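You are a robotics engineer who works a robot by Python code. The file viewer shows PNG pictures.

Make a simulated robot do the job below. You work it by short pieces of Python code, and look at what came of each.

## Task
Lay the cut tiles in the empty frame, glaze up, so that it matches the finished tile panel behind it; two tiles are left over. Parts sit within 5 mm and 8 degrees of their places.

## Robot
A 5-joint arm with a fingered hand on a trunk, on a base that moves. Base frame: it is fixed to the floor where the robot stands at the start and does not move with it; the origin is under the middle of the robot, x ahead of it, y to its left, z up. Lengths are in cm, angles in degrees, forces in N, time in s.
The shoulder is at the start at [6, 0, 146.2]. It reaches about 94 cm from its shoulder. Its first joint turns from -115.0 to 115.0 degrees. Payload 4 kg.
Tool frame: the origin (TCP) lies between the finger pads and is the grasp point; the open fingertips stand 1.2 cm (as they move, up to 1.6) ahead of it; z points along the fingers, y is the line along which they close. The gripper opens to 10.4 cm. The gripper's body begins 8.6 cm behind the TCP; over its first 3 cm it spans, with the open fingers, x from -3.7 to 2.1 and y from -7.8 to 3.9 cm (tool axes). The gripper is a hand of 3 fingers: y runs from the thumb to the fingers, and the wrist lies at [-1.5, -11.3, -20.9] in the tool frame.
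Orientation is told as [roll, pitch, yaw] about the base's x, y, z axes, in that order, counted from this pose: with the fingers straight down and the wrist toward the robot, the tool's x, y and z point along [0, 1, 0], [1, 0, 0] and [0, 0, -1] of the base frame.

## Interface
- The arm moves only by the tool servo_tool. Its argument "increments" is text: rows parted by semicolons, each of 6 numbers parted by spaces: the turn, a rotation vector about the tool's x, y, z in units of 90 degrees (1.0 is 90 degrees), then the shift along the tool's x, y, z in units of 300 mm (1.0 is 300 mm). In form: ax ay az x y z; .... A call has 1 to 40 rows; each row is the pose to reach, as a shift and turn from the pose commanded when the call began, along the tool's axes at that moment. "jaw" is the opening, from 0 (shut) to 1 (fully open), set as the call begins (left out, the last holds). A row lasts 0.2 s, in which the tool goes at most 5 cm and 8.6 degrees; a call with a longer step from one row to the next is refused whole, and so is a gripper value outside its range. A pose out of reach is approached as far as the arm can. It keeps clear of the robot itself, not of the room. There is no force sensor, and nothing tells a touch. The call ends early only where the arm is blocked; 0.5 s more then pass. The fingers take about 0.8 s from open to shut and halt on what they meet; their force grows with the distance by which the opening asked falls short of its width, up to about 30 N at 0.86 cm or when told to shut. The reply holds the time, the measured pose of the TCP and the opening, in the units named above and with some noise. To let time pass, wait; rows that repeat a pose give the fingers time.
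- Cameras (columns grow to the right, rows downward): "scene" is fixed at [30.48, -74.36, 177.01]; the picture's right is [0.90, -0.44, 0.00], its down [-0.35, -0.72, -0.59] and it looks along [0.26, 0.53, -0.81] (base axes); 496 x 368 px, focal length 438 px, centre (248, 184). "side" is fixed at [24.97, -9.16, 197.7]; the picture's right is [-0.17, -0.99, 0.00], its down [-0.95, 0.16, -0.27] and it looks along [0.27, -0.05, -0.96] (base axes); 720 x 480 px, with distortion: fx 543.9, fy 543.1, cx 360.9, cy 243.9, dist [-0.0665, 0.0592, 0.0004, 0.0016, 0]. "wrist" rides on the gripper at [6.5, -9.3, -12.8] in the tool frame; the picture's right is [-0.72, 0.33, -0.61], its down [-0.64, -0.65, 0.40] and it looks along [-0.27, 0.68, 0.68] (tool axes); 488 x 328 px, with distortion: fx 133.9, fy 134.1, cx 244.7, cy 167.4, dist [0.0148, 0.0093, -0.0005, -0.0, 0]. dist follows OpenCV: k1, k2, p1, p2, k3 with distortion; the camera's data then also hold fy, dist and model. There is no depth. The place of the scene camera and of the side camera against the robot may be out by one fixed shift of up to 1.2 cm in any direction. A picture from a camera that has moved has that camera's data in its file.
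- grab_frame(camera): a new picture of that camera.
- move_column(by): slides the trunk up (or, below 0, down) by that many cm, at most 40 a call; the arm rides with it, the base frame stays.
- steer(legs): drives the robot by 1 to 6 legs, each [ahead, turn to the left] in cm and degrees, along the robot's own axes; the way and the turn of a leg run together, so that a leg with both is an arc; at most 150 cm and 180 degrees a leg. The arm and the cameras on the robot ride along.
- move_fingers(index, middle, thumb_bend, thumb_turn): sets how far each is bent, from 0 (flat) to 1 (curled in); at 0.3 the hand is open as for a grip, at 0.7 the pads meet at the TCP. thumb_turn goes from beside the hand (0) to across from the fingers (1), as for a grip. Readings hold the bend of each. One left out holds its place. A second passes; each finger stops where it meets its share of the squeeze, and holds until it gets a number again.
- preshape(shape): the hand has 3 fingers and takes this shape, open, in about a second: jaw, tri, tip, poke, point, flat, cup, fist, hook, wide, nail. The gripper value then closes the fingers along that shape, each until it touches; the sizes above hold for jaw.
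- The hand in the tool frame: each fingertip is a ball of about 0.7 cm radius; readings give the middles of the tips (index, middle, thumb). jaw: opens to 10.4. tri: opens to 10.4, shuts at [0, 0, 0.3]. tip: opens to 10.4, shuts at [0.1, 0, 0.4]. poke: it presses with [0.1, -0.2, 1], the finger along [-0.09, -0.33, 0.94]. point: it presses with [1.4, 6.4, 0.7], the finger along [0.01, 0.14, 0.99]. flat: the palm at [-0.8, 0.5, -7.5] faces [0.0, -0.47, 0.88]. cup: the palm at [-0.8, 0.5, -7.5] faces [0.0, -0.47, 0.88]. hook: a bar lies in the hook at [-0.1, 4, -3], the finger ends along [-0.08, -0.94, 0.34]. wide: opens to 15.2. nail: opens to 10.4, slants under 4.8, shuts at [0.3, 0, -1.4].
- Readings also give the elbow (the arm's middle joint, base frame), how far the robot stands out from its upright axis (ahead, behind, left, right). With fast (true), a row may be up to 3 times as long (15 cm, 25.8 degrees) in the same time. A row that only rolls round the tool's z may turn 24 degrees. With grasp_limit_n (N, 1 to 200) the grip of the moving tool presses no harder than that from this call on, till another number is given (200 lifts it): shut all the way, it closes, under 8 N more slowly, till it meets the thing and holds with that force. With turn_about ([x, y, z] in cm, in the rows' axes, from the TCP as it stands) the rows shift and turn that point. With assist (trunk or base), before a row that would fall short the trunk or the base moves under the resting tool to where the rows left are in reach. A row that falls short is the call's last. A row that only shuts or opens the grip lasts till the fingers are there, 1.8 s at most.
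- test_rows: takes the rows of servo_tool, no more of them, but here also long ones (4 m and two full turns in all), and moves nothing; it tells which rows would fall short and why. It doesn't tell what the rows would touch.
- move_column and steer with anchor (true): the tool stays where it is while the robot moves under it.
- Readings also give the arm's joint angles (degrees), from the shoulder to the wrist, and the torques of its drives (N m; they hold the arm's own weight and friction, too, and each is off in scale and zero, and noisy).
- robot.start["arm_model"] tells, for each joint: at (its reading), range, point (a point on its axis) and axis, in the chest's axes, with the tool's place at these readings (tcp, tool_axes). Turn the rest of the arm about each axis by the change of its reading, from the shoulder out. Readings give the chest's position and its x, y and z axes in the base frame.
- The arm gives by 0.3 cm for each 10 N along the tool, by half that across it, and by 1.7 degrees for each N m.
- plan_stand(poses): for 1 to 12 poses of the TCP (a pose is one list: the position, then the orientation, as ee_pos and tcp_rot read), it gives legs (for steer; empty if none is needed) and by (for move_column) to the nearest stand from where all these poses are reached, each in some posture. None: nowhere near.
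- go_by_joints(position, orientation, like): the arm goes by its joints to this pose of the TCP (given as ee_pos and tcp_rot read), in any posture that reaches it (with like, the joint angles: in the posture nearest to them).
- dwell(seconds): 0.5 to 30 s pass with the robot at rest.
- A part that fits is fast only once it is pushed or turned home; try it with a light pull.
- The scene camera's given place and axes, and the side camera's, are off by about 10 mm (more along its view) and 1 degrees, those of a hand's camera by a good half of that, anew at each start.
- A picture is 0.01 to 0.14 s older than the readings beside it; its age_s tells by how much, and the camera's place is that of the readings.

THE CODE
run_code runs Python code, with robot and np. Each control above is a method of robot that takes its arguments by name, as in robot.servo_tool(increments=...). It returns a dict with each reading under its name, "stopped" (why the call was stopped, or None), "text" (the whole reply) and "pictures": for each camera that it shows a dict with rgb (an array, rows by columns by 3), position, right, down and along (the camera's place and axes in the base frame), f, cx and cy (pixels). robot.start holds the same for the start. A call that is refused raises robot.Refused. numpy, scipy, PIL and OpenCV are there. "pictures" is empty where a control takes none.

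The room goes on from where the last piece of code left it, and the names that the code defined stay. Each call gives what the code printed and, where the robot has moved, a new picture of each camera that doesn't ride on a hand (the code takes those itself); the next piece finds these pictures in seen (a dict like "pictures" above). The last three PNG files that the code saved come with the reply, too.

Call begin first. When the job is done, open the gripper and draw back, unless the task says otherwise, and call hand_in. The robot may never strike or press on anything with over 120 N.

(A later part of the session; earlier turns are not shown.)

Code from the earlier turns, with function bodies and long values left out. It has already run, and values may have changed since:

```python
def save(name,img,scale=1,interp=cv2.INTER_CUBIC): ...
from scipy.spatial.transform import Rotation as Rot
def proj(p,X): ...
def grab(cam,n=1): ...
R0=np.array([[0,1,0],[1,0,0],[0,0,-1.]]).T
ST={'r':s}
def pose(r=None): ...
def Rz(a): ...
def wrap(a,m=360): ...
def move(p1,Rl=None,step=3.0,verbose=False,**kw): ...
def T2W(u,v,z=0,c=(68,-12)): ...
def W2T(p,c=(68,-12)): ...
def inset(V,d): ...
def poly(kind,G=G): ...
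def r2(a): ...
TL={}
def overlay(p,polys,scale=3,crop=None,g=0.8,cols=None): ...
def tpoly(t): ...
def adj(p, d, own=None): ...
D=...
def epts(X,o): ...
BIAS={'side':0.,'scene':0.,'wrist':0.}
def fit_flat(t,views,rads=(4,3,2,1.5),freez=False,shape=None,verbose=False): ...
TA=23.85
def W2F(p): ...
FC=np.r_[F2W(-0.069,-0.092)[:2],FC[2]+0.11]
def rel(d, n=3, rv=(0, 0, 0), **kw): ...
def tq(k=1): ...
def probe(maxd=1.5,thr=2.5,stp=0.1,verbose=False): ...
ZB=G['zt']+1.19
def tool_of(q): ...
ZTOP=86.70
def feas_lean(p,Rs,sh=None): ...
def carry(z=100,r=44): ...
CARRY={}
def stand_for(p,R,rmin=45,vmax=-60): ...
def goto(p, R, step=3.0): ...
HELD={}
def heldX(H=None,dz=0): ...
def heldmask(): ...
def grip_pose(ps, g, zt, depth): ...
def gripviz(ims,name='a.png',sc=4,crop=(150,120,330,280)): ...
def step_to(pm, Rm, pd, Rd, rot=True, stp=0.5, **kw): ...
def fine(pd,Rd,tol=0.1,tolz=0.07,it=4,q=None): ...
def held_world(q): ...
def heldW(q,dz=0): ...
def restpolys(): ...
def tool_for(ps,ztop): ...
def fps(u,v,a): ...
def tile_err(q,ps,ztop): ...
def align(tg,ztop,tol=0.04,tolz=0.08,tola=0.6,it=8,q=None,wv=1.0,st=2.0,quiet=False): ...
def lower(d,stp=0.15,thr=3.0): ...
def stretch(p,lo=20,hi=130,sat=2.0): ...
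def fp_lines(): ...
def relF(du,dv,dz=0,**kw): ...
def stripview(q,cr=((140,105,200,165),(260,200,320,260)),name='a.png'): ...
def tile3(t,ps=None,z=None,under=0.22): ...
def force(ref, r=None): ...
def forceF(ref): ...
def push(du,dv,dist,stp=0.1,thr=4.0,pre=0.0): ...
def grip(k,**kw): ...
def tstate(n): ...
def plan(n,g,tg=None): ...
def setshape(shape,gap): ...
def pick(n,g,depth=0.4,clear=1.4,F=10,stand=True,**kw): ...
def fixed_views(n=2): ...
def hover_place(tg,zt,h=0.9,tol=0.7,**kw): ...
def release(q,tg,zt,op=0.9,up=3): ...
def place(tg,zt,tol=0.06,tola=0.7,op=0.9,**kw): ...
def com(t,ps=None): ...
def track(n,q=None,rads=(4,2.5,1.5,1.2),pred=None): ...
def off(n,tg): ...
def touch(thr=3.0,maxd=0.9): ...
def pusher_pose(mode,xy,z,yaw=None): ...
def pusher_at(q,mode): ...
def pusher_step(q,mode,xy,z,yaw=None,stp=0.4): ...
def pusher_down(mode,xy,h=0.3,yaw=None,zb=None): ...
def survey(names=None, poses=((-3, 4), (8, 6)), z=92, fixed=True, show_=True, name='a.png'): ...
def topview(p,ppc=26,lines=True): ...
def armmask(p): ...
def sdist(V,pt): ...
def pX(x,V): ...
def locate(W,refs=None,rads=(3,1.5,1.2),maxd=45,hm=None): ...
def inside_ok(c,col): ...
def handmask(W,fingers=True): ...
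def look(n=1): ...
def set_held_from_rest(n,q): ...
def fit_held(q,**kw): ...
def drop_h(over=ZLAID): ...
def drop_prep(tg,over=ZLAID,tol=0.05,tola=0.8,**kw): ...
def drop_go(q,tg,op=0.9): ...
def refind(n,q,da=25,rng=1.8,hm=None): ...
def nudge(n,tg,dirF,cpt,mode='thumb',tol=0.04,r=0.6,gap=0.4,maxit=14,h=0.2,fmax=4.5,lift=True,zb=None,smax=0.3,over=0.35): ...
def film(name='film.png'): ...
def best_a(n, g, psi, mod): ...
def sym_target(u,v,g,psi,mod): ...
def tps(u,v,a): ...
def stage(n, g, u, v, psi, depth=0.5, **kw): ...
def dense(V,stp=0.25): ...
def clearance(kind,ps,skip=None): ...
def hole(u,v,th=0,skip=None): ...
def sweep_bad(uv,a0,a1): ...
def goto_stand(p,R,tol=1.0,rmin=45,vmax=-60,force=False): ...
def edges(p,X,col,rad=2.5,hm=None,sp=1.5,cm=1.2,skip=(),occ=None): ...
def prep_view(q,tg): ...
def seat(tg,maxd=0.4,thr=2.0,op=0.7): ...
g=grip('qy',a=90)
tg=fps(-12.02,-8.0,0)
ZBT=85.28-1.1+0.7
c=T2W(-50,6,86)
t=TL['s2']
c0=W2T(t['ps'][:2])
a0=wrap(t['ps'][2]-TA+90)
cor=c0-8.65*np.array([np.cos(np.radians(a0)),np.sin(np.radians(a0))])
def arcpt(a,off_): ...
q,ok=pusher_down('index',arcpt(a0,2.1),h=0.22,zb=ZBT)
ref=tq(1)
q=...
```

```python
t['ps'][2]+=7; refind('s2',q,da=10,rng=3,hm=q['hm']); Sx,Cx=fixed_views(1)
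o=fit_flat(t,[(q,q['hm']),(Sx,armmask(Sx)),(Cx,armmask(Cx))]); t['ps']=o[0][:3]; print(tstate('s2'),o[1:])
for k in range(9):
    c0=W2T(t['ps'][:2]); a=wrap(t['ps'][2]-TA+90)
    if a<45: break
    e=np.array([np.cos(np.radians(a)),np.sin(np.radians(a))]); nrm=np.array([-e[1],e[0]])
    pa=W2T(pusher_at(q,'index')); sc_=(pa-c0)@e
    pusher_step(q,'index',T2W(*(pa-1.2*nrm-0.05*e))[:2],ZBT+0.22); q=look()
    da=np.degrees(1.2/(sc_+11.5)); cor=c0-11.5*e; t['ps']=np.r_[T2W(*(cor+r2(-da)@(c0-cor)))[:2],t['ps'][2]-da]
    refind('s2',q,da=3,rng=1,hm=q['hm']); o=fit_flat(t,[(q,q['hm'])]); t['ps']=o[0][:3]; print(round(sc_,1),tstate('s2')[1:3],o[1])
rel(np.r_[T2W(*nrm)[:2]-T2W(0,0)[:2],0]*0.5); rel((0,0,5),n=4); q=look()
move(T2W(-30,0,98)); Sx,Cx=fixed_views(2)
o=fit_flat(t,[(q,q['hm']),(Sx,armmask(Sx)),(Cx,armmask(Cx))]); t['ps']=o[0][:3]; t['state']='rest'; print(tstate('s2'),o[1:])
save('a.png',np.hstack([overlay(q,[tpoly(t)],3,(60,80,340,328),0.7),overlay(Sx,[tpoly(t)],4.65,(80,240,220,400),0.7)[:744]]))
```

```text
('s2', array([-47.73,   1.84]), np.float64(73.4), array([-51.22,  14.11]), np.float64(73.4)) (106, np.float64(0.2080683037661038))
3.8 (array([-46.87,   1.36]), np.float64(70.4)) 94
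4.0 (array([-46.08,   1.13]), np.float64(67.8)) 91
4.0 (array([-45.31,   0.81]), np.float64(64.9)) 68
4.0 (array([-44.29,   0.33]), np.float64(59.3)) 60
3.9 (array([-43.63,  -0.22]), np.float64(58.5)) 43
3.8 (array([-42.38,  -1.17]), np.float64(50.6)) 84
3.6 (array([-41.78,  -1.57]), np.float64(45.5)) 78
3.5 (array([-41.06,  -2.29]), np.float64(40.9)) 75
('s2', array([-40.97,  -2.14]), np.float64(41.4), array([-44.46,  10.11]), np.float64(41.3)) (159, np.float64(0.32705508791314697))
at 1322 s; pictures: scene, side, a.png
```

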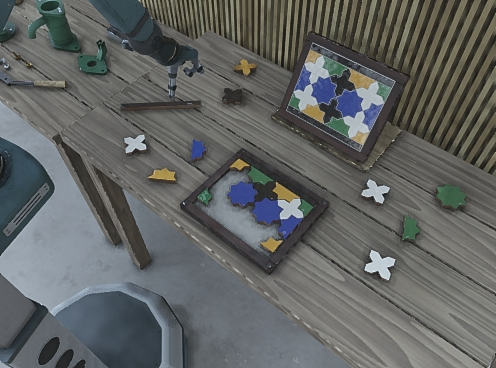

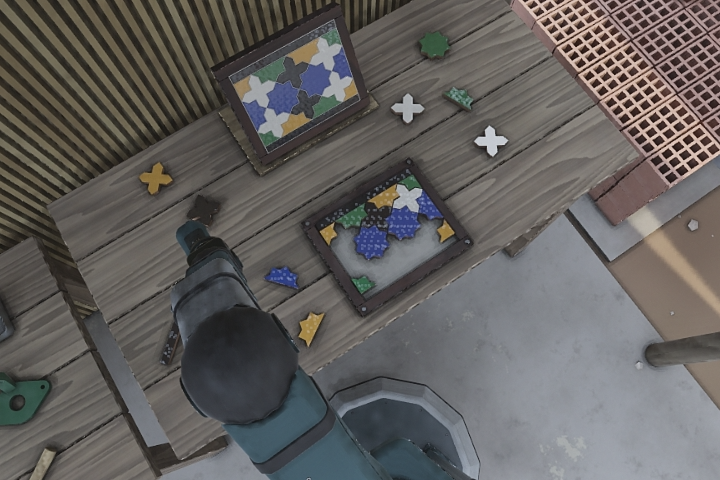

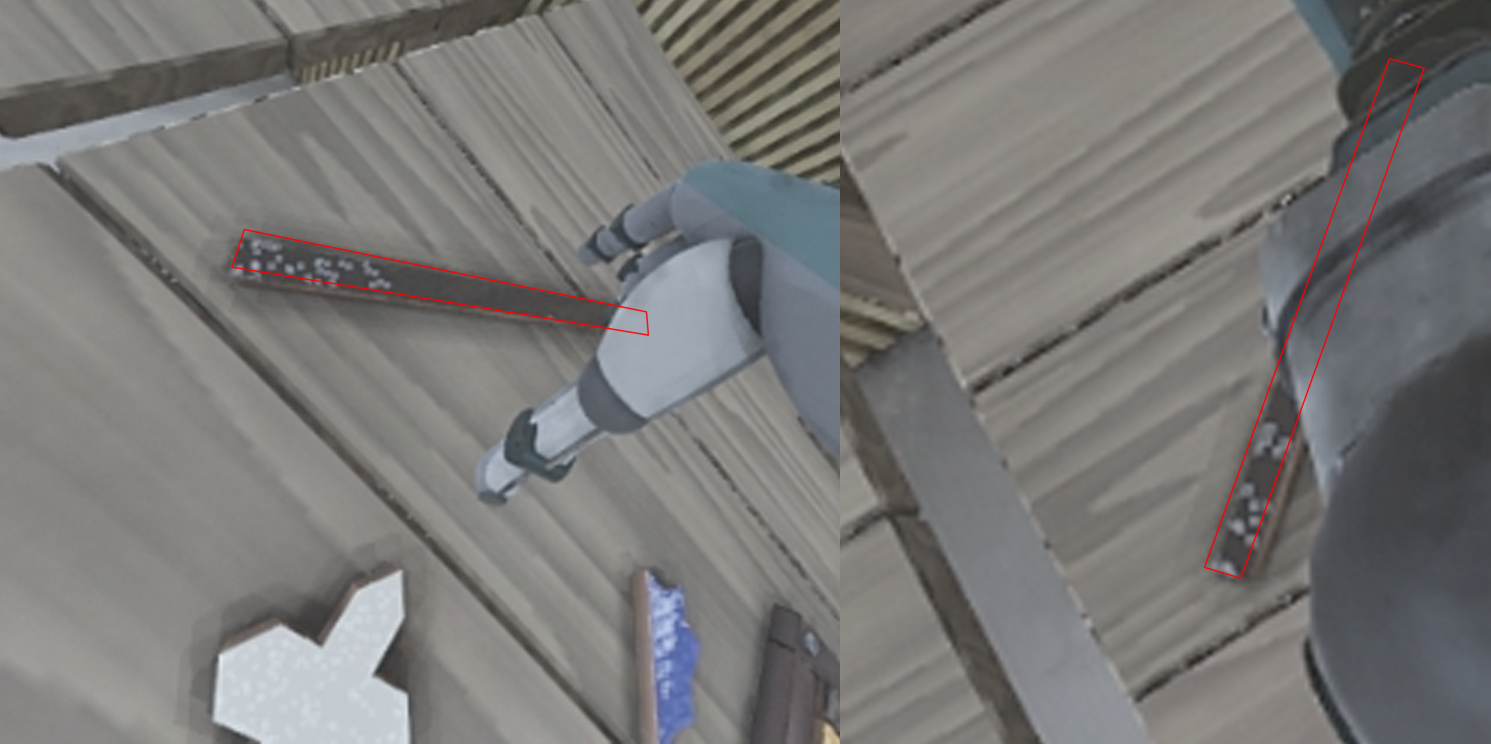

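```python
g=grip('strip'); g['a']=best_a('s2',g,41,180); p,R=grip_pose(t['ps'],g,ZTOP,0.35)
CARRY['Rl']=R; setshape('tri',3.3); goto_stand(p,R); t['state']='free'; V=[]
for d in ((0,0,6),(-6,3,4),(-9,0,6)):
    move(p+R@np.array([d[0],d[1],0])+[0,0,d[2]]); V.append(look())
Cx=adj(grab('scene',2),D['scene']); views=[(v,v['hm']) for v in V]+[(Cx,armmask(Cx))]
o=fit_flat(t,views,rads=(6,4,3,2,1.5)); t['ps']=o[0][:3]; t['state']='rest'; print(tstate('s2'),o[1:])
save('a.png',np.vstack([overlay(v,[tpoly(t)],4,(40,90,360,270),0.7) for v in (V[0],V[2])]))
```

```text
stand [ 13.1 -60.9] head 44.1 lean -0.07 reach 73.8
move err [ 0.19  0.1  -0.52] [-0.01 -0.22  0.12]
('s2', array([-40.91,  -2.19]), np.float64(42.8), array([-44.4 ,  10.07]), np.float64(42.7)) (463, np.float64(0.2988203698060234))
at 1340 s; pictures: scene, side, a.png
```

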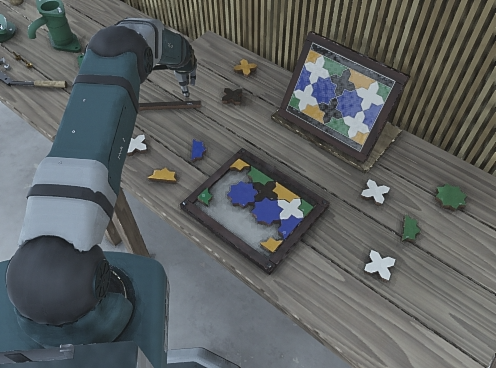

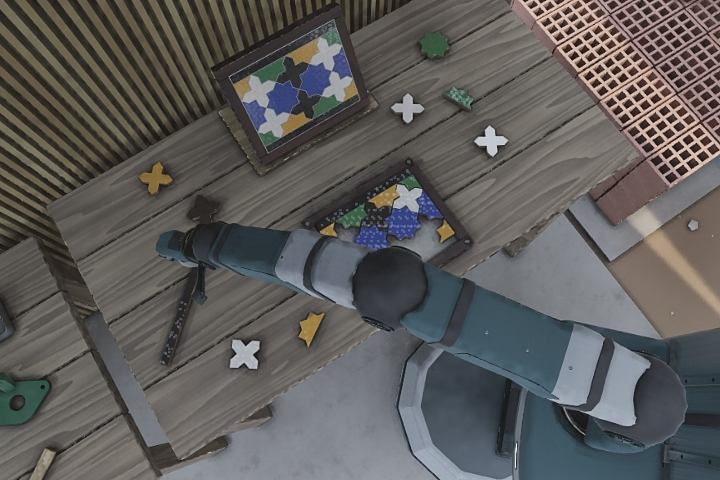

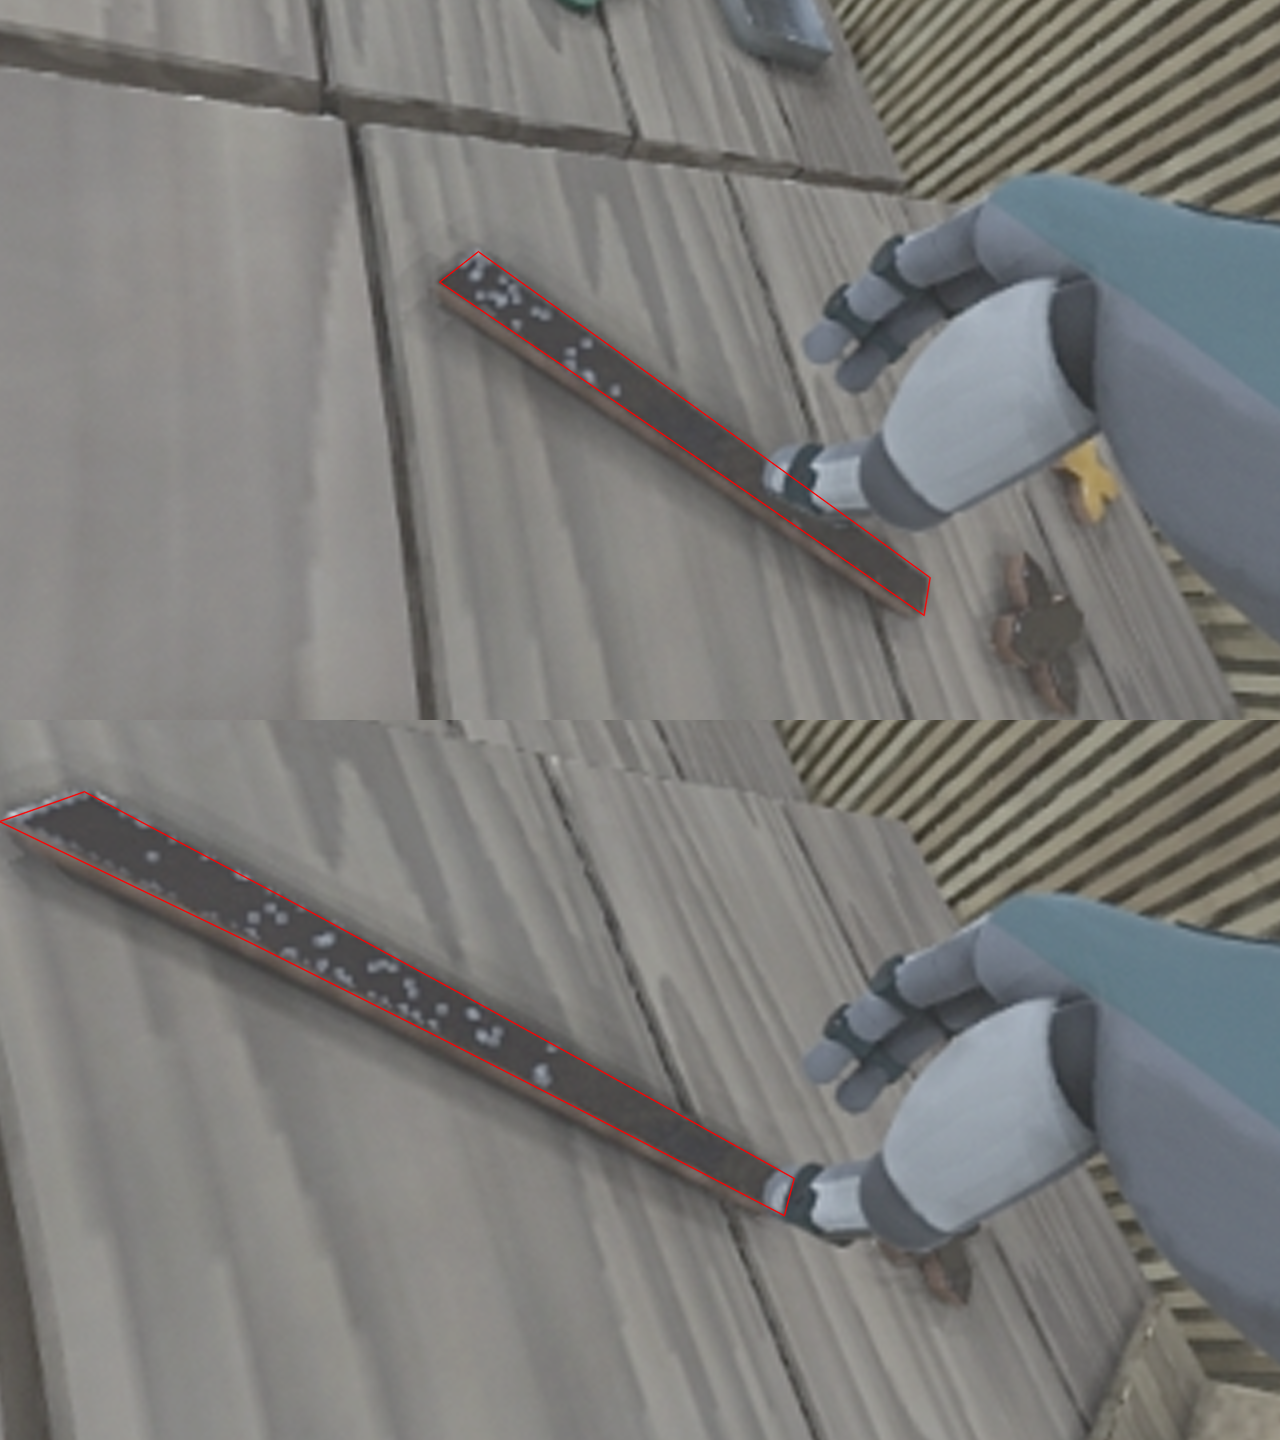

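```python
def _fh(q,rads=(3,1.5,1.2),sz=0.03,extra=(),st=2.0):
    t=TL[HELD['name']]; V=np.c_[poly(t['kind']),np.zeros(len(poly(t['kind'])))]; pm,Rm=tool_of(q)
    gc=np.r_[HELD.get('gc',(0,0)),0]
    def cur(x):
        R=Rot.from_rotvec(x[3:],degrees=True).as_matrix()@HELD['R0']; return R,HELD['t0']+x[:3]+HELD['R0']@gc-R@gc
    def Xw(x):
        R,tt=cur(x); return (V@R.T+tt)@Rm.T+pm
    x=HELD.get('x',np.zeros(6)).copy(); sig=np.array(HELD.get('sig',[.3,.3,sz,st/2,st,3.]))
    for rad in rads:
        ob=[(v,edges(v,Xw(x),t['col'],rad,hm,sp=1.0),b) for v,hm,b in [(q,q['hm'],BIAS['wrist'])]+list(extra)]; ob=[o for o in ob if o[1]]
        if not ob: print('held tile not seen'); HELD['fit']=(0,0,9); return x
        def f(y): return np.concatenate([((proj(v,epts(Xw(y),o))-o['uv'])*o['N']).sum(1)+b for v,o,b in ob])
        for it in range(3):
            r=f(x); J=np.stack([(f(x+1e-4*np.eye(6)[k])-r)/1e-4 for k in range(6)],1); w=1/(1+(r/(0.2*rad))**2)/0.35**2
            x=x-np.linalg.solve(J.T@(J*w[:,None])+np.diag(1/sig**2),J.T@(w*r)+x/sig**2)
    HELD['x']=x; HELD['R'],HELD['t']=cur(x); HELD['fit']=(len(r),ob[0][1]['n0'],round(float(np.median(abs(r))),2))
    return x
q=pick('s2',g,depth=0.3,clear=1.6,F=12)
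print(HELD['t0'],HELD['t'])
save('a.png',overlay(q,[heldW(q)],7,(140,110,340,270),0.7))
```

```text
stay -1.15 61.7
move err [-0.02  0.05  0.48] [-0.14  0.02 -0.18]
seen at [-0.03 -0.04 -0.17] 141 0.08
fine 1 [ 0.16  0.   -0.06] (183, 0.1)
fine 2 [ 0.09 -0.    0.04] (162, 0.08)
moved by [ 0.15 -0.12 -0.77] 150 0.08
gap 1.21 1.21 [[0.9, 1.21, 0.44], [-0.85, 1.24, 0.35], [0.02, -1.38, 0.32]] in hand [ 0.04  0.05  0.05  1.84 -0.8   0.1 ] (235, 242, 0.07)
[-0.19086977 -0.00989633  0.1267634 ] [-0.15447991  0.03745618  0.18071917]
at 1351 s; pictures: scene, side, pick.png, a.png
```

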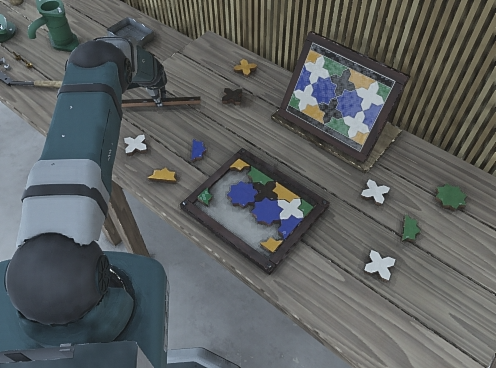

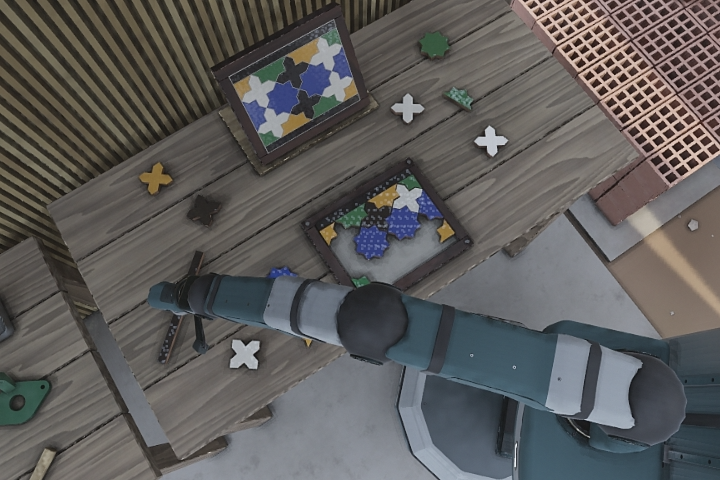

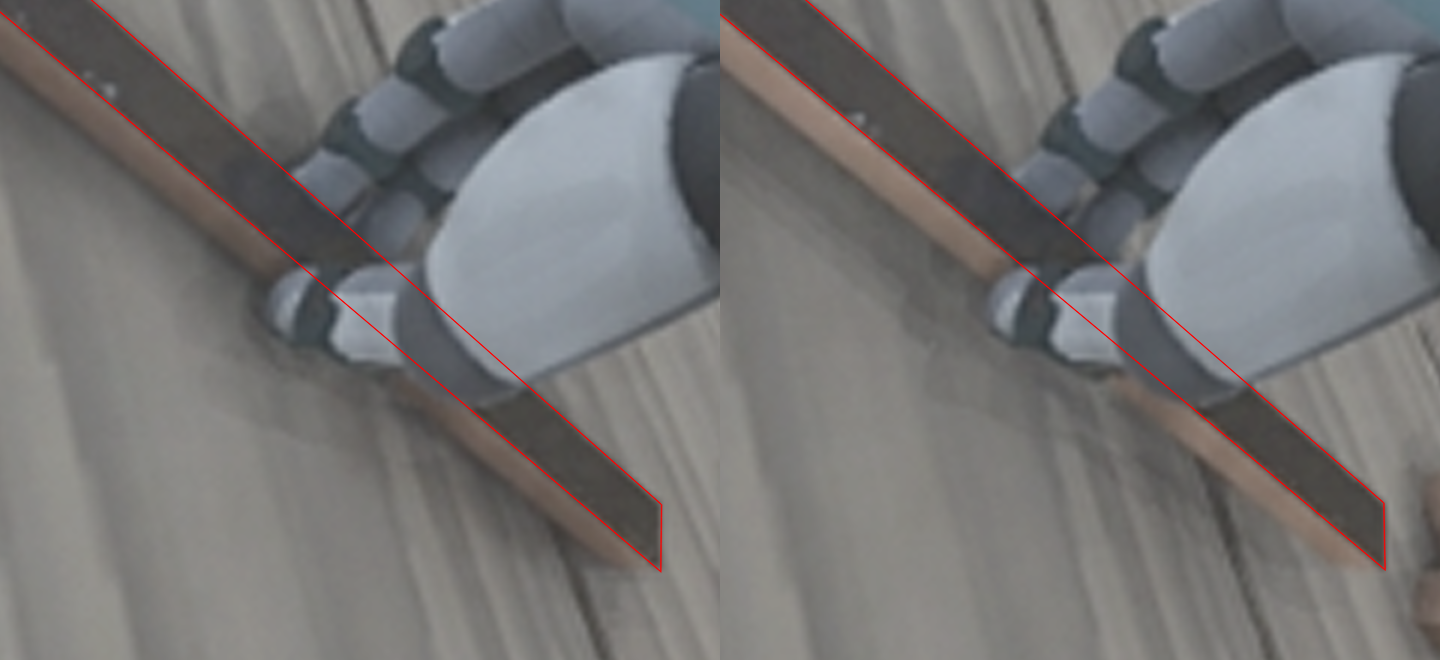

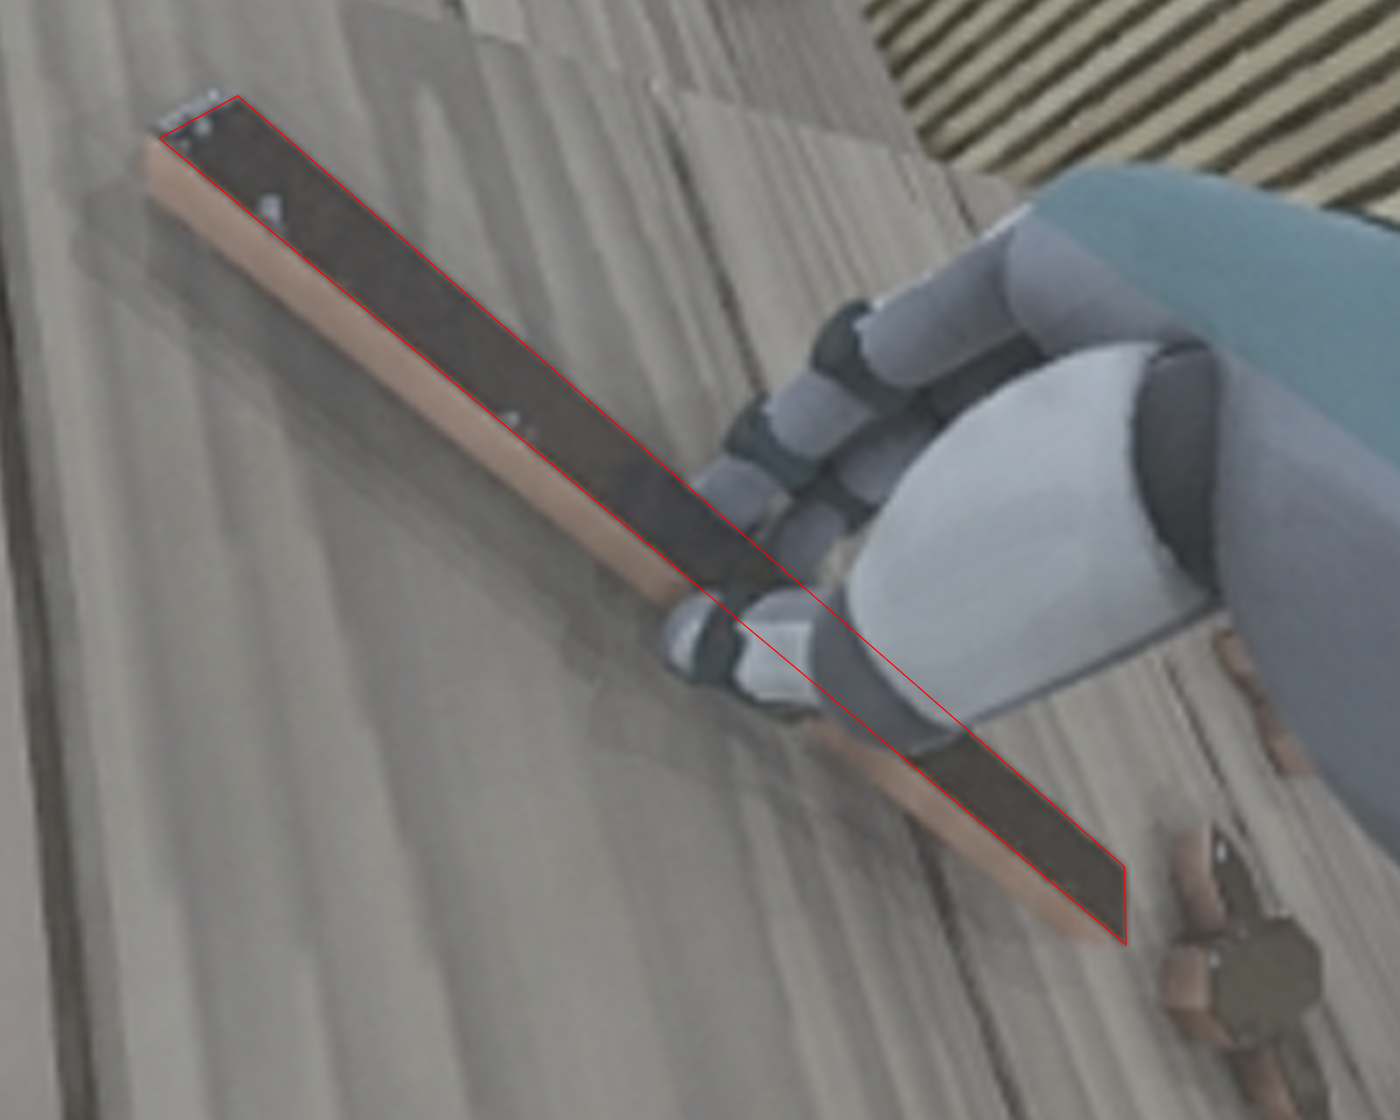

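```python
tg=fps(0,-8.9,wrap(90-g['a']))
pd,Rd=tool_for(tg,ZB+2); goto_stand(pd,Rd,tol=0.4)
pd,Rd=tool_for(fps(0,-6.5,tg[2]-FC[2]),ZB+2.2); goto(pd+[0,0,5],Rd); goto(pd,Rd,step=1.5)
q=look(2); Sx,Cx=fixed_views(2)
HELD['sig']=[.3,.3,.1,1,2,3]
x=fit_held(q,extra=[(Sx,armmask(Sx),.14),(Cx,armmask(Cx),.14)]); print(x.round(2),HELD['fit'],HELD['t'].round(2),tile_err(q,tg,ZB))
def ends(q,views,name='a.png'):
    X=heldW(q); pm,Rm=tool_of(q); X1=(np.c_[inset(poly('strip'),0.22),np.full(4,-1.4)]@HELD['R'].T+HELD['t'])@Rm.T+pm; rows=[]
    E=sorted([X[:2].mean(0),X[2:].mean(0)],key=lambda e:W2F(e)[0])
    for e in E:
        row=[]
        for v in views:
            uv=np.round(proj(v,e)).astype(int); row.append(overlay(stretch(v,20,170,1.6),[X,X1],14,(uv[0]-18,uv[1]-18,uv[0]+18,uv[1]+18),1,cols=[(255,0,0),(255,255,0)]))
        rows.append(np.hstack(row))
    save(name,np.vstack(rows)); print(W2F(X).round(2).tolist(),(X[:,2]-ZB).round(2))
ends(q,[q,Sx,Cx])
```

```text
stand [  5.2 -72.9] head 0.6 lean -0.05 reach 45.7
[ 0.07  0.05 -0.    2.7  -0.05 -1.48] (280, 241, 0.09) [-0.12  0.04  0.12] (array([-0.13012236,  2.33279296,  2.11520009]), np.float64(1.5945946416525771), array([0.60558982, 0.84780492]))
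[[11.83, -7.09], [11.78, -5.38], [-12.09, -6.05], [-12.04, -7.75]] [2.   1.97 2.23 2.26]
at 1365 s; pictures: scene, side, a.png
```

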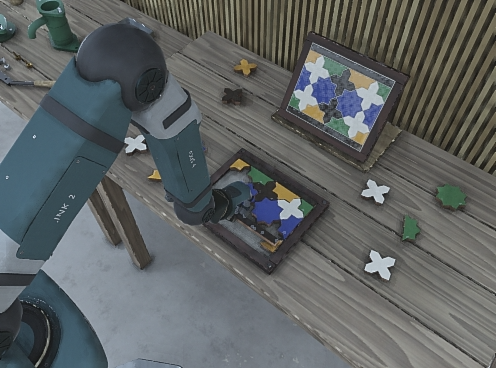

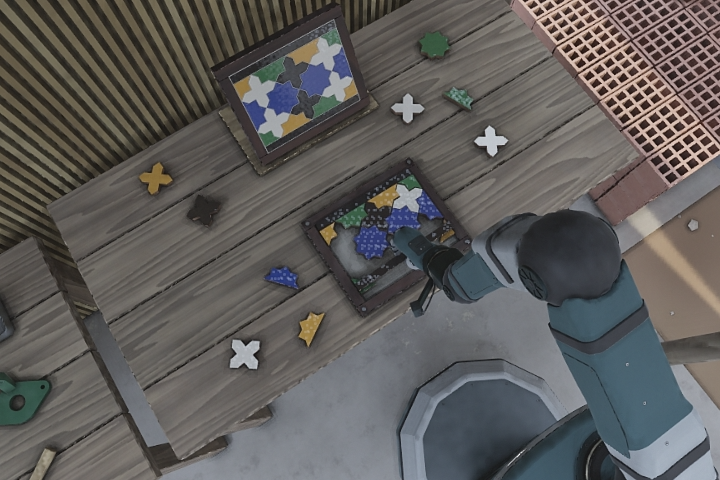

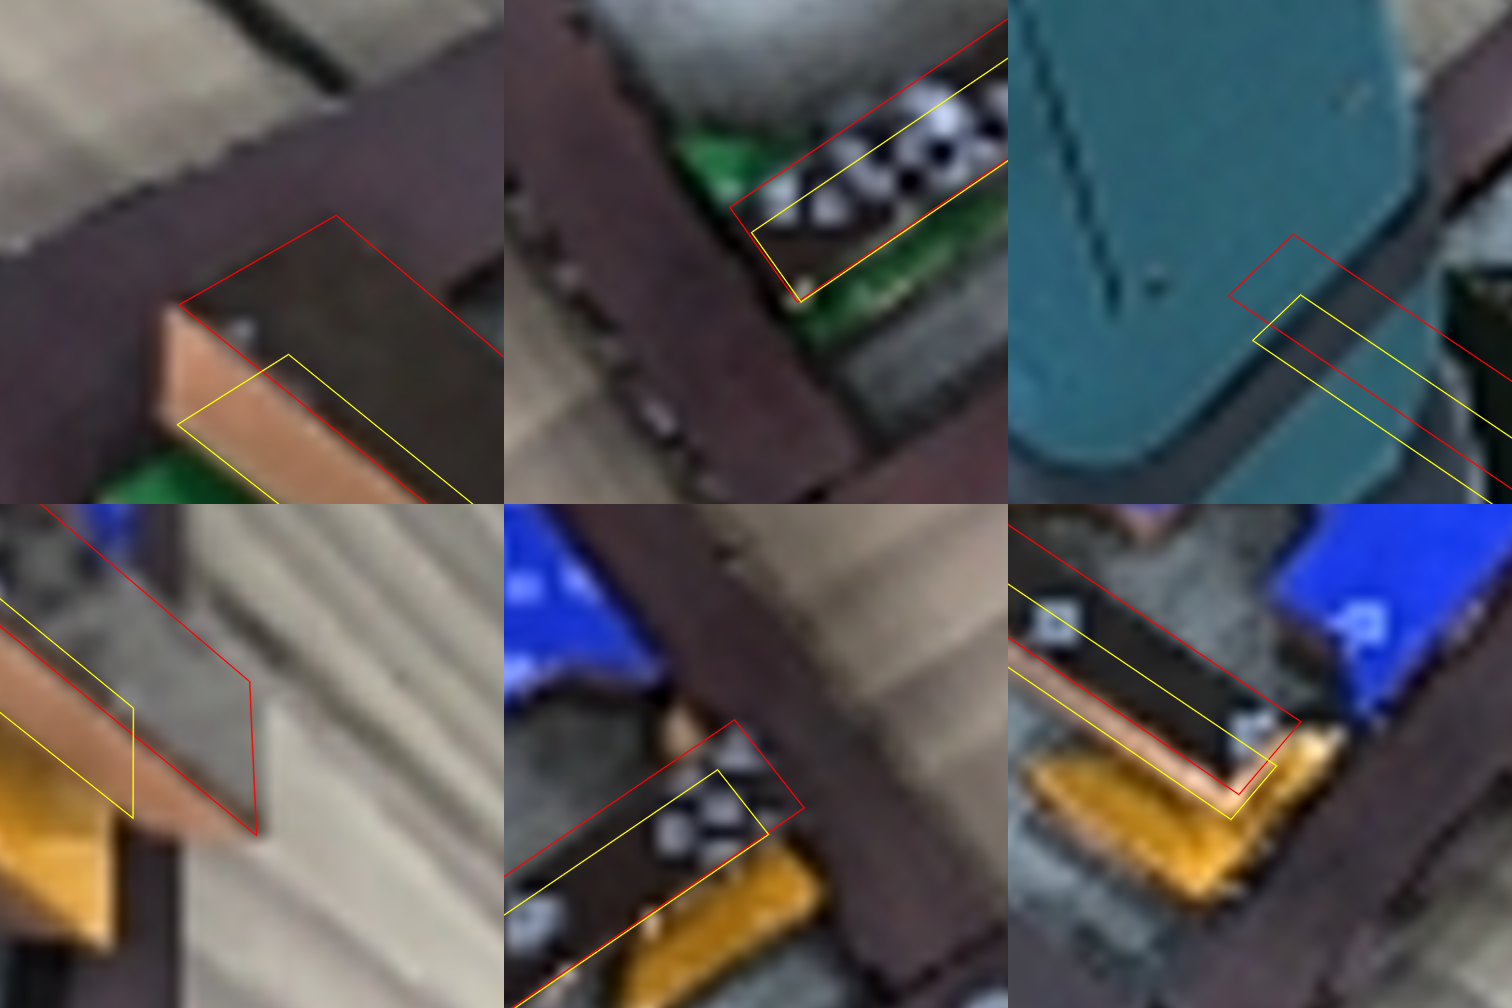

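```python
HELD['t0'][0]=-0.07; HELD['x'][0]=0; HELD['sig']=[.03,.2,.04,.6,1.0,3]
def look3():
    q=look(); Sx,Cx=fixed_views(1); fit_held(q,extra=[(Sx,armmask(Sx),.14),(Cx,armmask(Cx),.14)]); return q,Sx,Cx
def align3(tg,ztop,tol=0.07,tolz=0.1,tola=0.45,it=6):
    for i in range(it+1):
        q,Sx,Cx=look3(); e,yaw,tilt=tile_err(q,tg,ztop); print('  al',i,e.round(2),round(yaw,2),tilt.round(1),HELD['x'].round(2),HELD['fit'])
        if (np.hypot(*e[:2])<tol and abs(e[2])<tolz and abs(yaw)<tola) or i==it: break
        pm,Rm=tool_of(q); Rd=Rz(-yaw*0.8)@Rm if abs(yaw)>tola else Rm; ew=np.r_[r2(FC[2])@e[:2],e[2]]
        Rf,ph=feas_lean(pm-ew,Rd); pd=pm+Rm@HELD['t']-ew*(1 if np.linalg.norm(e)>.15 else .8)-Rf@HELD['t']
        step_to(pm,Rm,pd,Rf,rot=abs(yaw)>tola)
    return q,Sx,Cx
tg=fps(0,-8.92,tg[2]-FC[2])
q,Sx,Cx=align3(tg,ZB+1.7); ends(q,[q,Sx,Cx])
```

```text
al 0 [-0.18  2.36  0.42] 1.53 [0.5 0.4] [-0.    0.05 -0.01  2.23 -0.16 -1.4 ] (276, 239, 0.11)
  al 1 [-0.02 -0.04  0.02] 0.57 [ 2.  -0.2] [-0.    0.01 -0.02  1.9   0.53 -1.67] (249, 237, 0.1)
  al 2 [ 0.01 -0.04  0.1 ] -0.07 [2.3 0.4] [ 0.01 -0.02 -0.06  2.09  0.56 -1.61] (267, 237, 0.1)
  al 3 [0.02 0.01 0.04] -0.2 [2.  0.1] [-0.    0.01 -0.04  1.84  0.21 -1.5 ] (265, 238, 0.12)
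[[11.95, -9.81], [11.96, -8.1], [-11.91, -8.02], [-11.91, -9.72]] [1.32 1.32 2.16 2.16]
at 1368 s; pictures: scene, side, a.png
```

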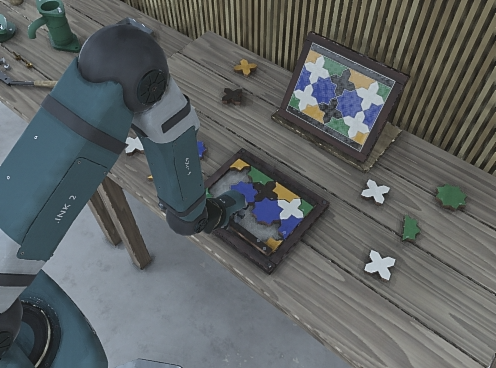

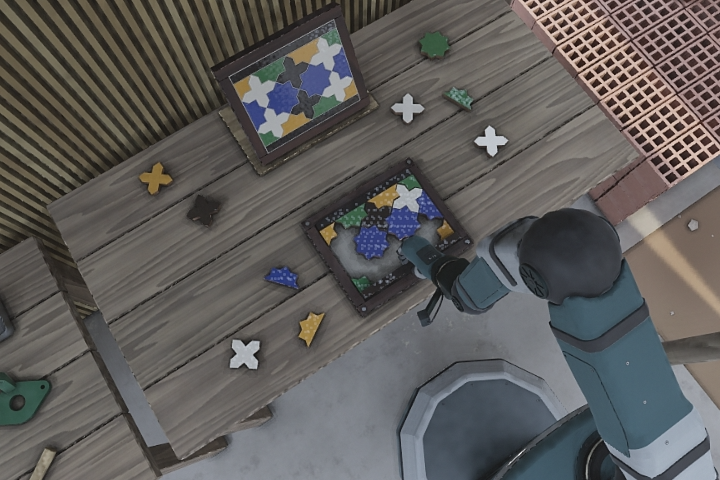

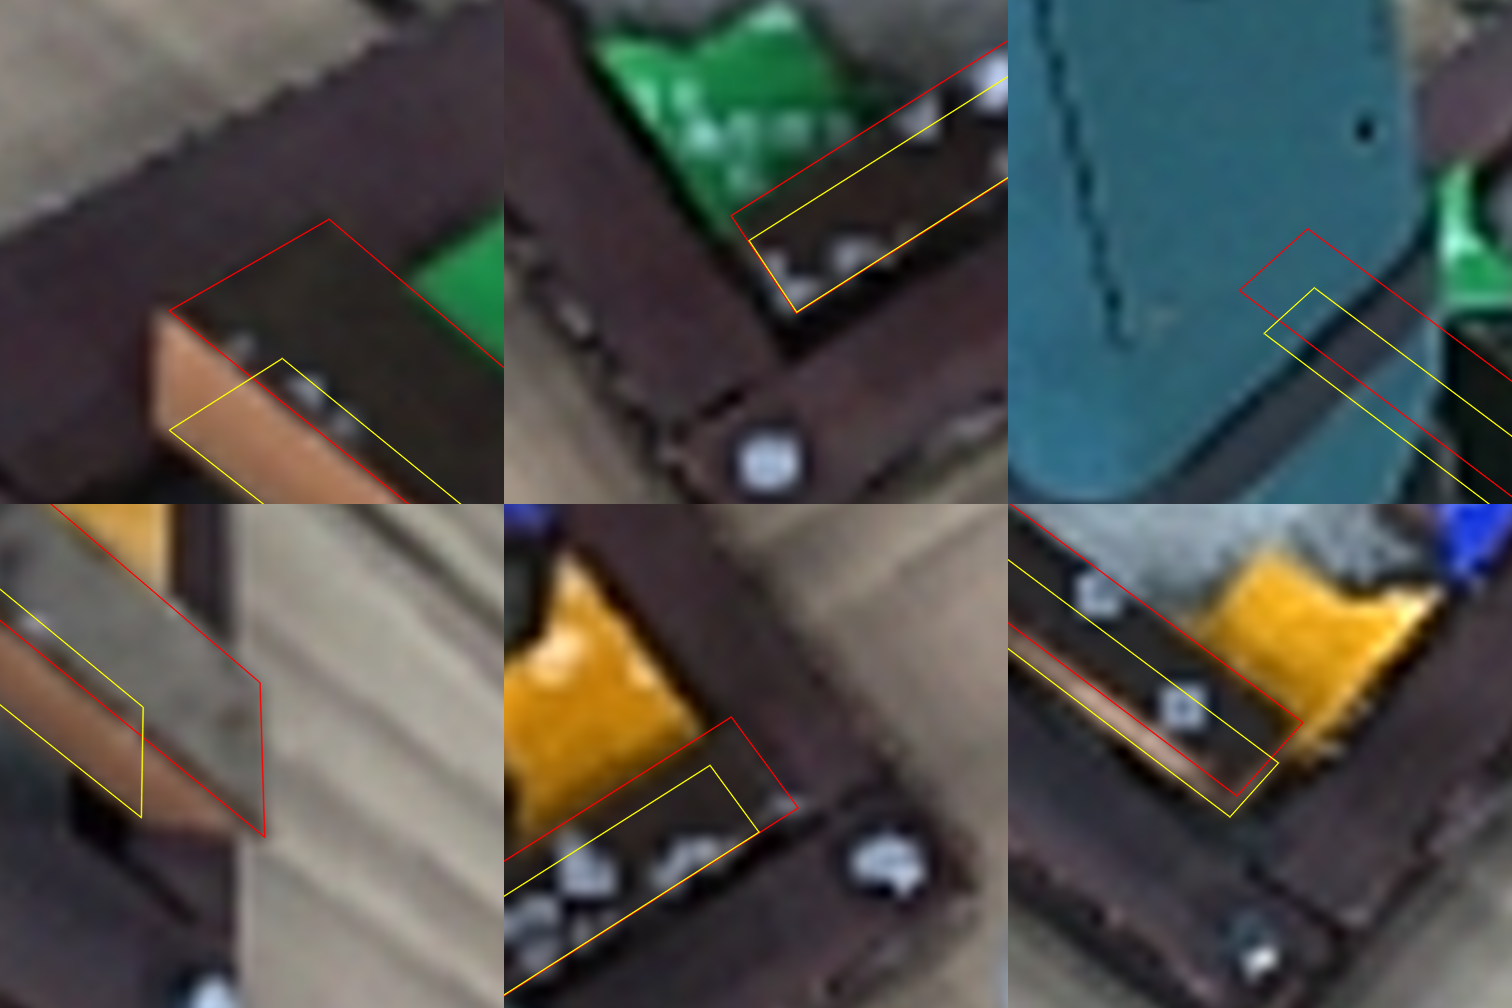

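```python
q,Sx,Cx=look3(); print(tile_err(q,tg,ZB+1.74), tg, W2F(np.r_[tg[:2],0]))
ends(q,[q,Sx,Cx]); print(pose()[0], ST['r']['finger_gap'], ST['r']['fingertips'])
save('b.png',q['rgb']); save('c.png',Sx['rgb'])
```

```text
(array([ 0.01716478,  0.00961094, -0.00780234]), np.float64(-0.18953667067876268), array([2.06492852, 0.14647625])) [ 50.09255921 -23.75312574 -66.08926376] [ 9.26030906e-16 -8.92000000e+00]
[[11.95, -9.8], [11.95, -8.1], [-11.91, -8.02], [-11.92, -9.72]] [1.3  1.3  2.16 2.16]
[ 50.2  -23.79  88.37] 1.11 [[0.83, 1.18, 0.41], [-0.85, 1.24, 0.35], [0.05, -1.41, 0.34]]
at 1368 s; pictures: a.png, b.png, c.png
```

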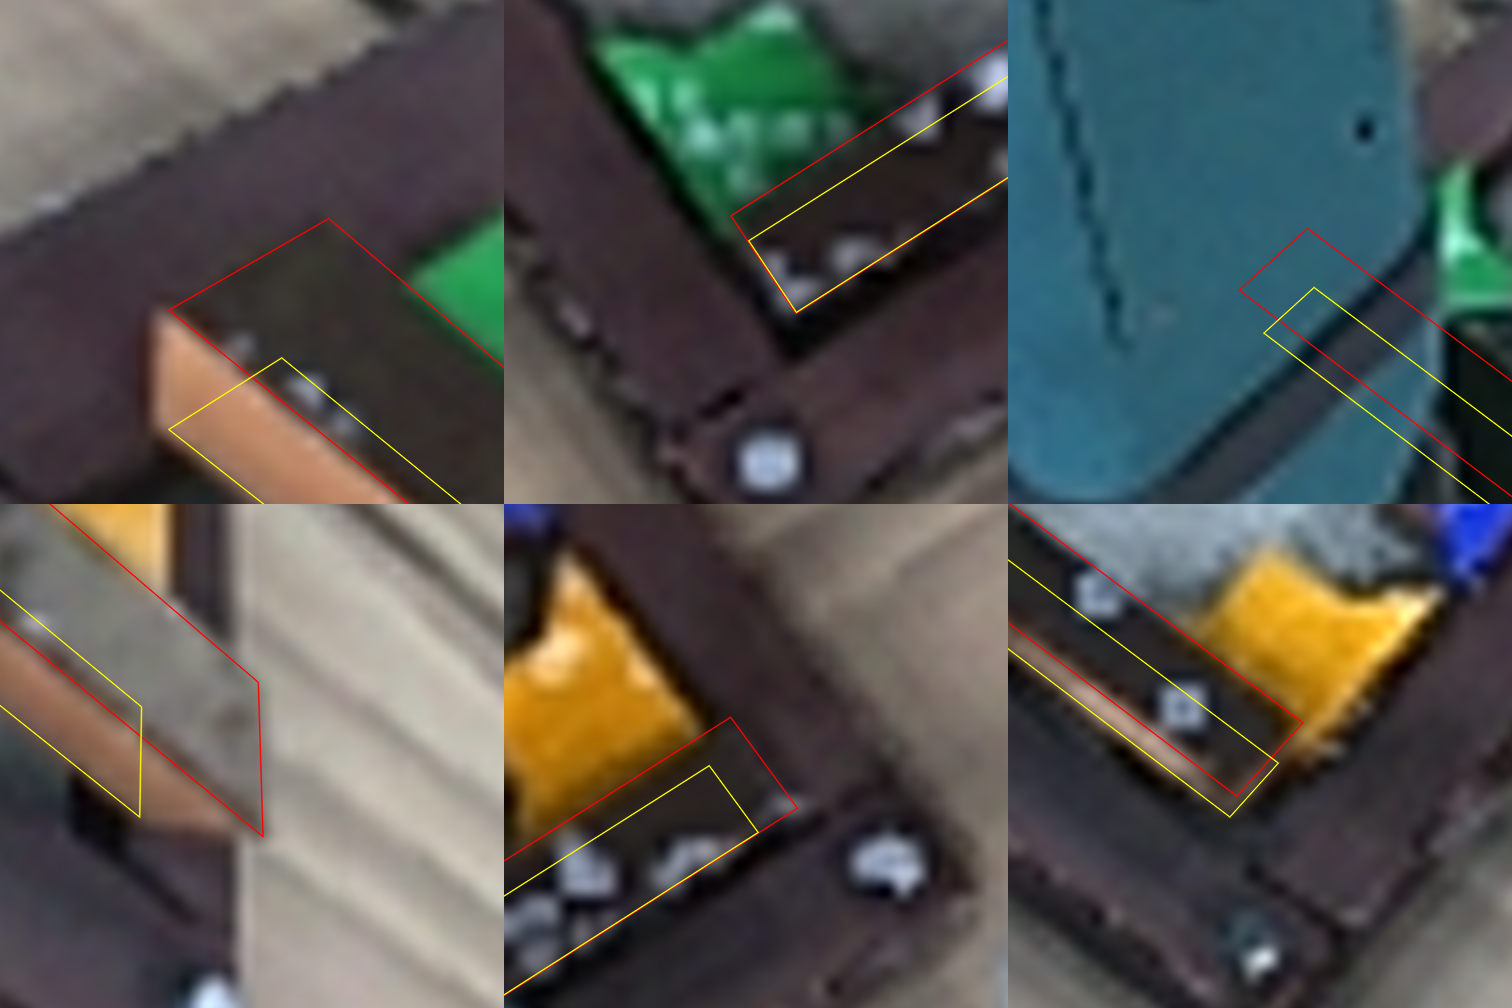

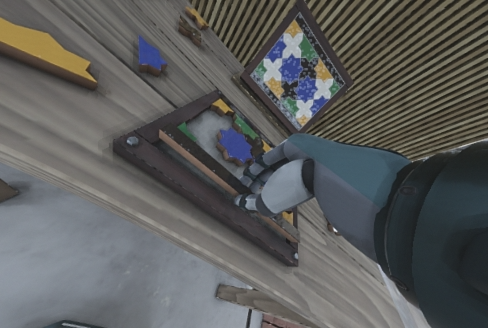

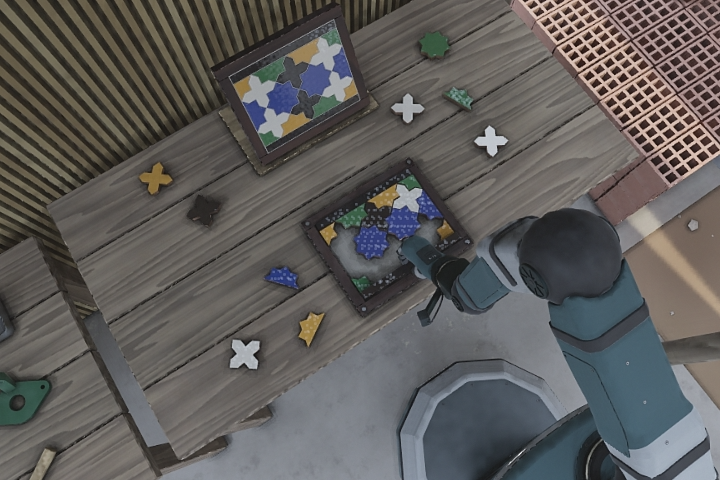

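```python
for n in TL: print(n,tstate(n))
```

```text
blueA ('blueA', array([-21.19,  -9.12]), np.float64(40.6), array([-24.68,   3.12]), np.float64(40.6))
blueB ('blueB', array([ 15.49, -12.21]), np.float64(-179.9), array([ 1.199e+01, -1.000e-02]), np.float64(180.0))
orA ('orA', array([ 7.56, -4.  ]), np.float64(-90.3), array([4.07, 8.2 ]), np.float64(-90.4))
orB ('orB', array([-20.08, -21.43]), np.float64(122.1), array([-23.58,  -9.2 ]), np.float64(122.0))
grA ('grA', array([35.1 ,  5.52]), np.float64(22.4), array([31.62, 17.69]), np.float64(22.3))
grB ('grB', array([-0.65, -3.95]), np.float64(-90.2), array([-4.14,  8.26]), np.float64(-90.3))
qoA ('qoA', array([-8.57, -4.14]), np.float64(-89.6), array([-12.06,   8.08]), np.float64(-89.7))
qoB ('qoB', array([ 15.47, -20.27]), np.float64(91.0), array([11.96, -8.07]), np.float64(90.9))
qgA ('qgA', array([15.64, -4.17]), np.float64(177.9), array([12.15,  8.03]), np.float64(177.9))
qgB ('qgB', array([ -8.49, -20.25]), np.float64(0.1), array([-11.99,  -8.02]), np.float64(0.1))
stA ('stA', array([  7.51, -12.23]), np.float64(-45.0), array([ 4.01, -0.02]), np.float64(-45.1))
stB ('stB', array([ -0.49, -12.16]), np.float64(0.5), array([-3.99,  0.06]), np.float64(0.4))
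stG ('stG', array([39.9 , 21.19]), np.float64(-3.4), array([36.44, 33.36]), np.float64(-3.5))
w1 ('w1', array([-34.89, -17.64]), np.float64(8.9), array([-38.39,  -5.39]), np.float64(8.9))
w2 ('w2', array([11.5 , -8.21]), np.float64(-0.1), array([8.  , 3.99]), np.float64(-0.1))
w3 ('w3', array([35.66, -6.83]), np.float64(58.8), array([32.17,  5.35]), np.float64(58.8))
w4 ('w4', array([24.54, 10.36]), np.float64(54.7), array([21.07, 22.55]), np.float64(54.7))
k1 ('k1', array([-27.02,  14.27]), np.float64(-12.2), array([-30.49,  26.52]), np.float64(-12.3))
k2 ('k2', array([ 3.47, -8.24]), np.float64(-89.0), array([-0.03,  3.97]), np.float64(-89.1))
xo ('xo', array([-32.46,  26.85]), np.float64(50.2), array([-35.92,  39.1 ]), np.float64(50.2))
s1 ('s1', array([ 3.49, -3.11]), np.float64(0.1), array([-0. ,  9.1]), np.float64(0.0))
s2 ('s2', array([-40.74,  -2.1 ]), np.float64(42.0), array([-44.23,  10.16]), np.float64(42.0))
at 1368 s; pictures: none, as the robot has not moved
```

```python
print(poly('half').round(2) if 'half' in [t['kind'] for t in TL.values()] else set(t['kind'] for t in TL.values()))
print(poly('cross').round(2))
```

```text
[[ 0.06 -3.85]
 [ 1.15 -2.77]
 [ 2.77 -2.77]
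 [ 2.77 -1.15]
 [ 3.91  0.  ]
 [ 2.77  1.15]
 [ 2.77  2.77]
 [ 1.15  2.77]
 [ 0.06  3.85]]
[[ 3.91  0.  ]
 [ 2.8   1.11]
 [ 1.11  1.11]
 [ 1.11  2.8 ]
 [ 0.    3.91]
 [-1.11  2.8 ]
 [-1.11  1.11]
 [-2.8   1.11]
 [-3.91  0.  ]
 [-2.8  -1.11]
 [-1.11 -1.11]
 [-1.11 -2.8 ]
 [-0.   -3.91]
 [ 1.11 -2.8 ]
 [ 1.11 -1.11]
 [ 2.8  -1.11]]
at 1368 s; pictures: none, as the robot has not moved
```

```python
lower(0.6,stp=0.15,thr=2.5)
q,Sx,Cx=look3(); print(tile_err(q,tg,ZB),HELD['x'].round(2),HELD['fit'],tool_of(q)[0][2])
ends(q,[q,Sx,Cx])
```

```text
lower 0.6 [-0.9, -0.9, -0.5, -0.4]
(array([ 0.06338464, -0.13606058,  1.12644978]), np.float64(-0.4820643567603895), array([ 1.61738406, -0.06355006])) [-0.02  0.01 -0.05  1.72 -0.25 -1.21] (240, 241, 0.1) 87.83467056346272
[[11.99, -10.01], [12.0, -8.3], [-11.86, -8.1], [-11.88, -9.81]] [0.79 0.79 1.46 1.46]
at 1370 s; pictures: scene, side, a.png
```

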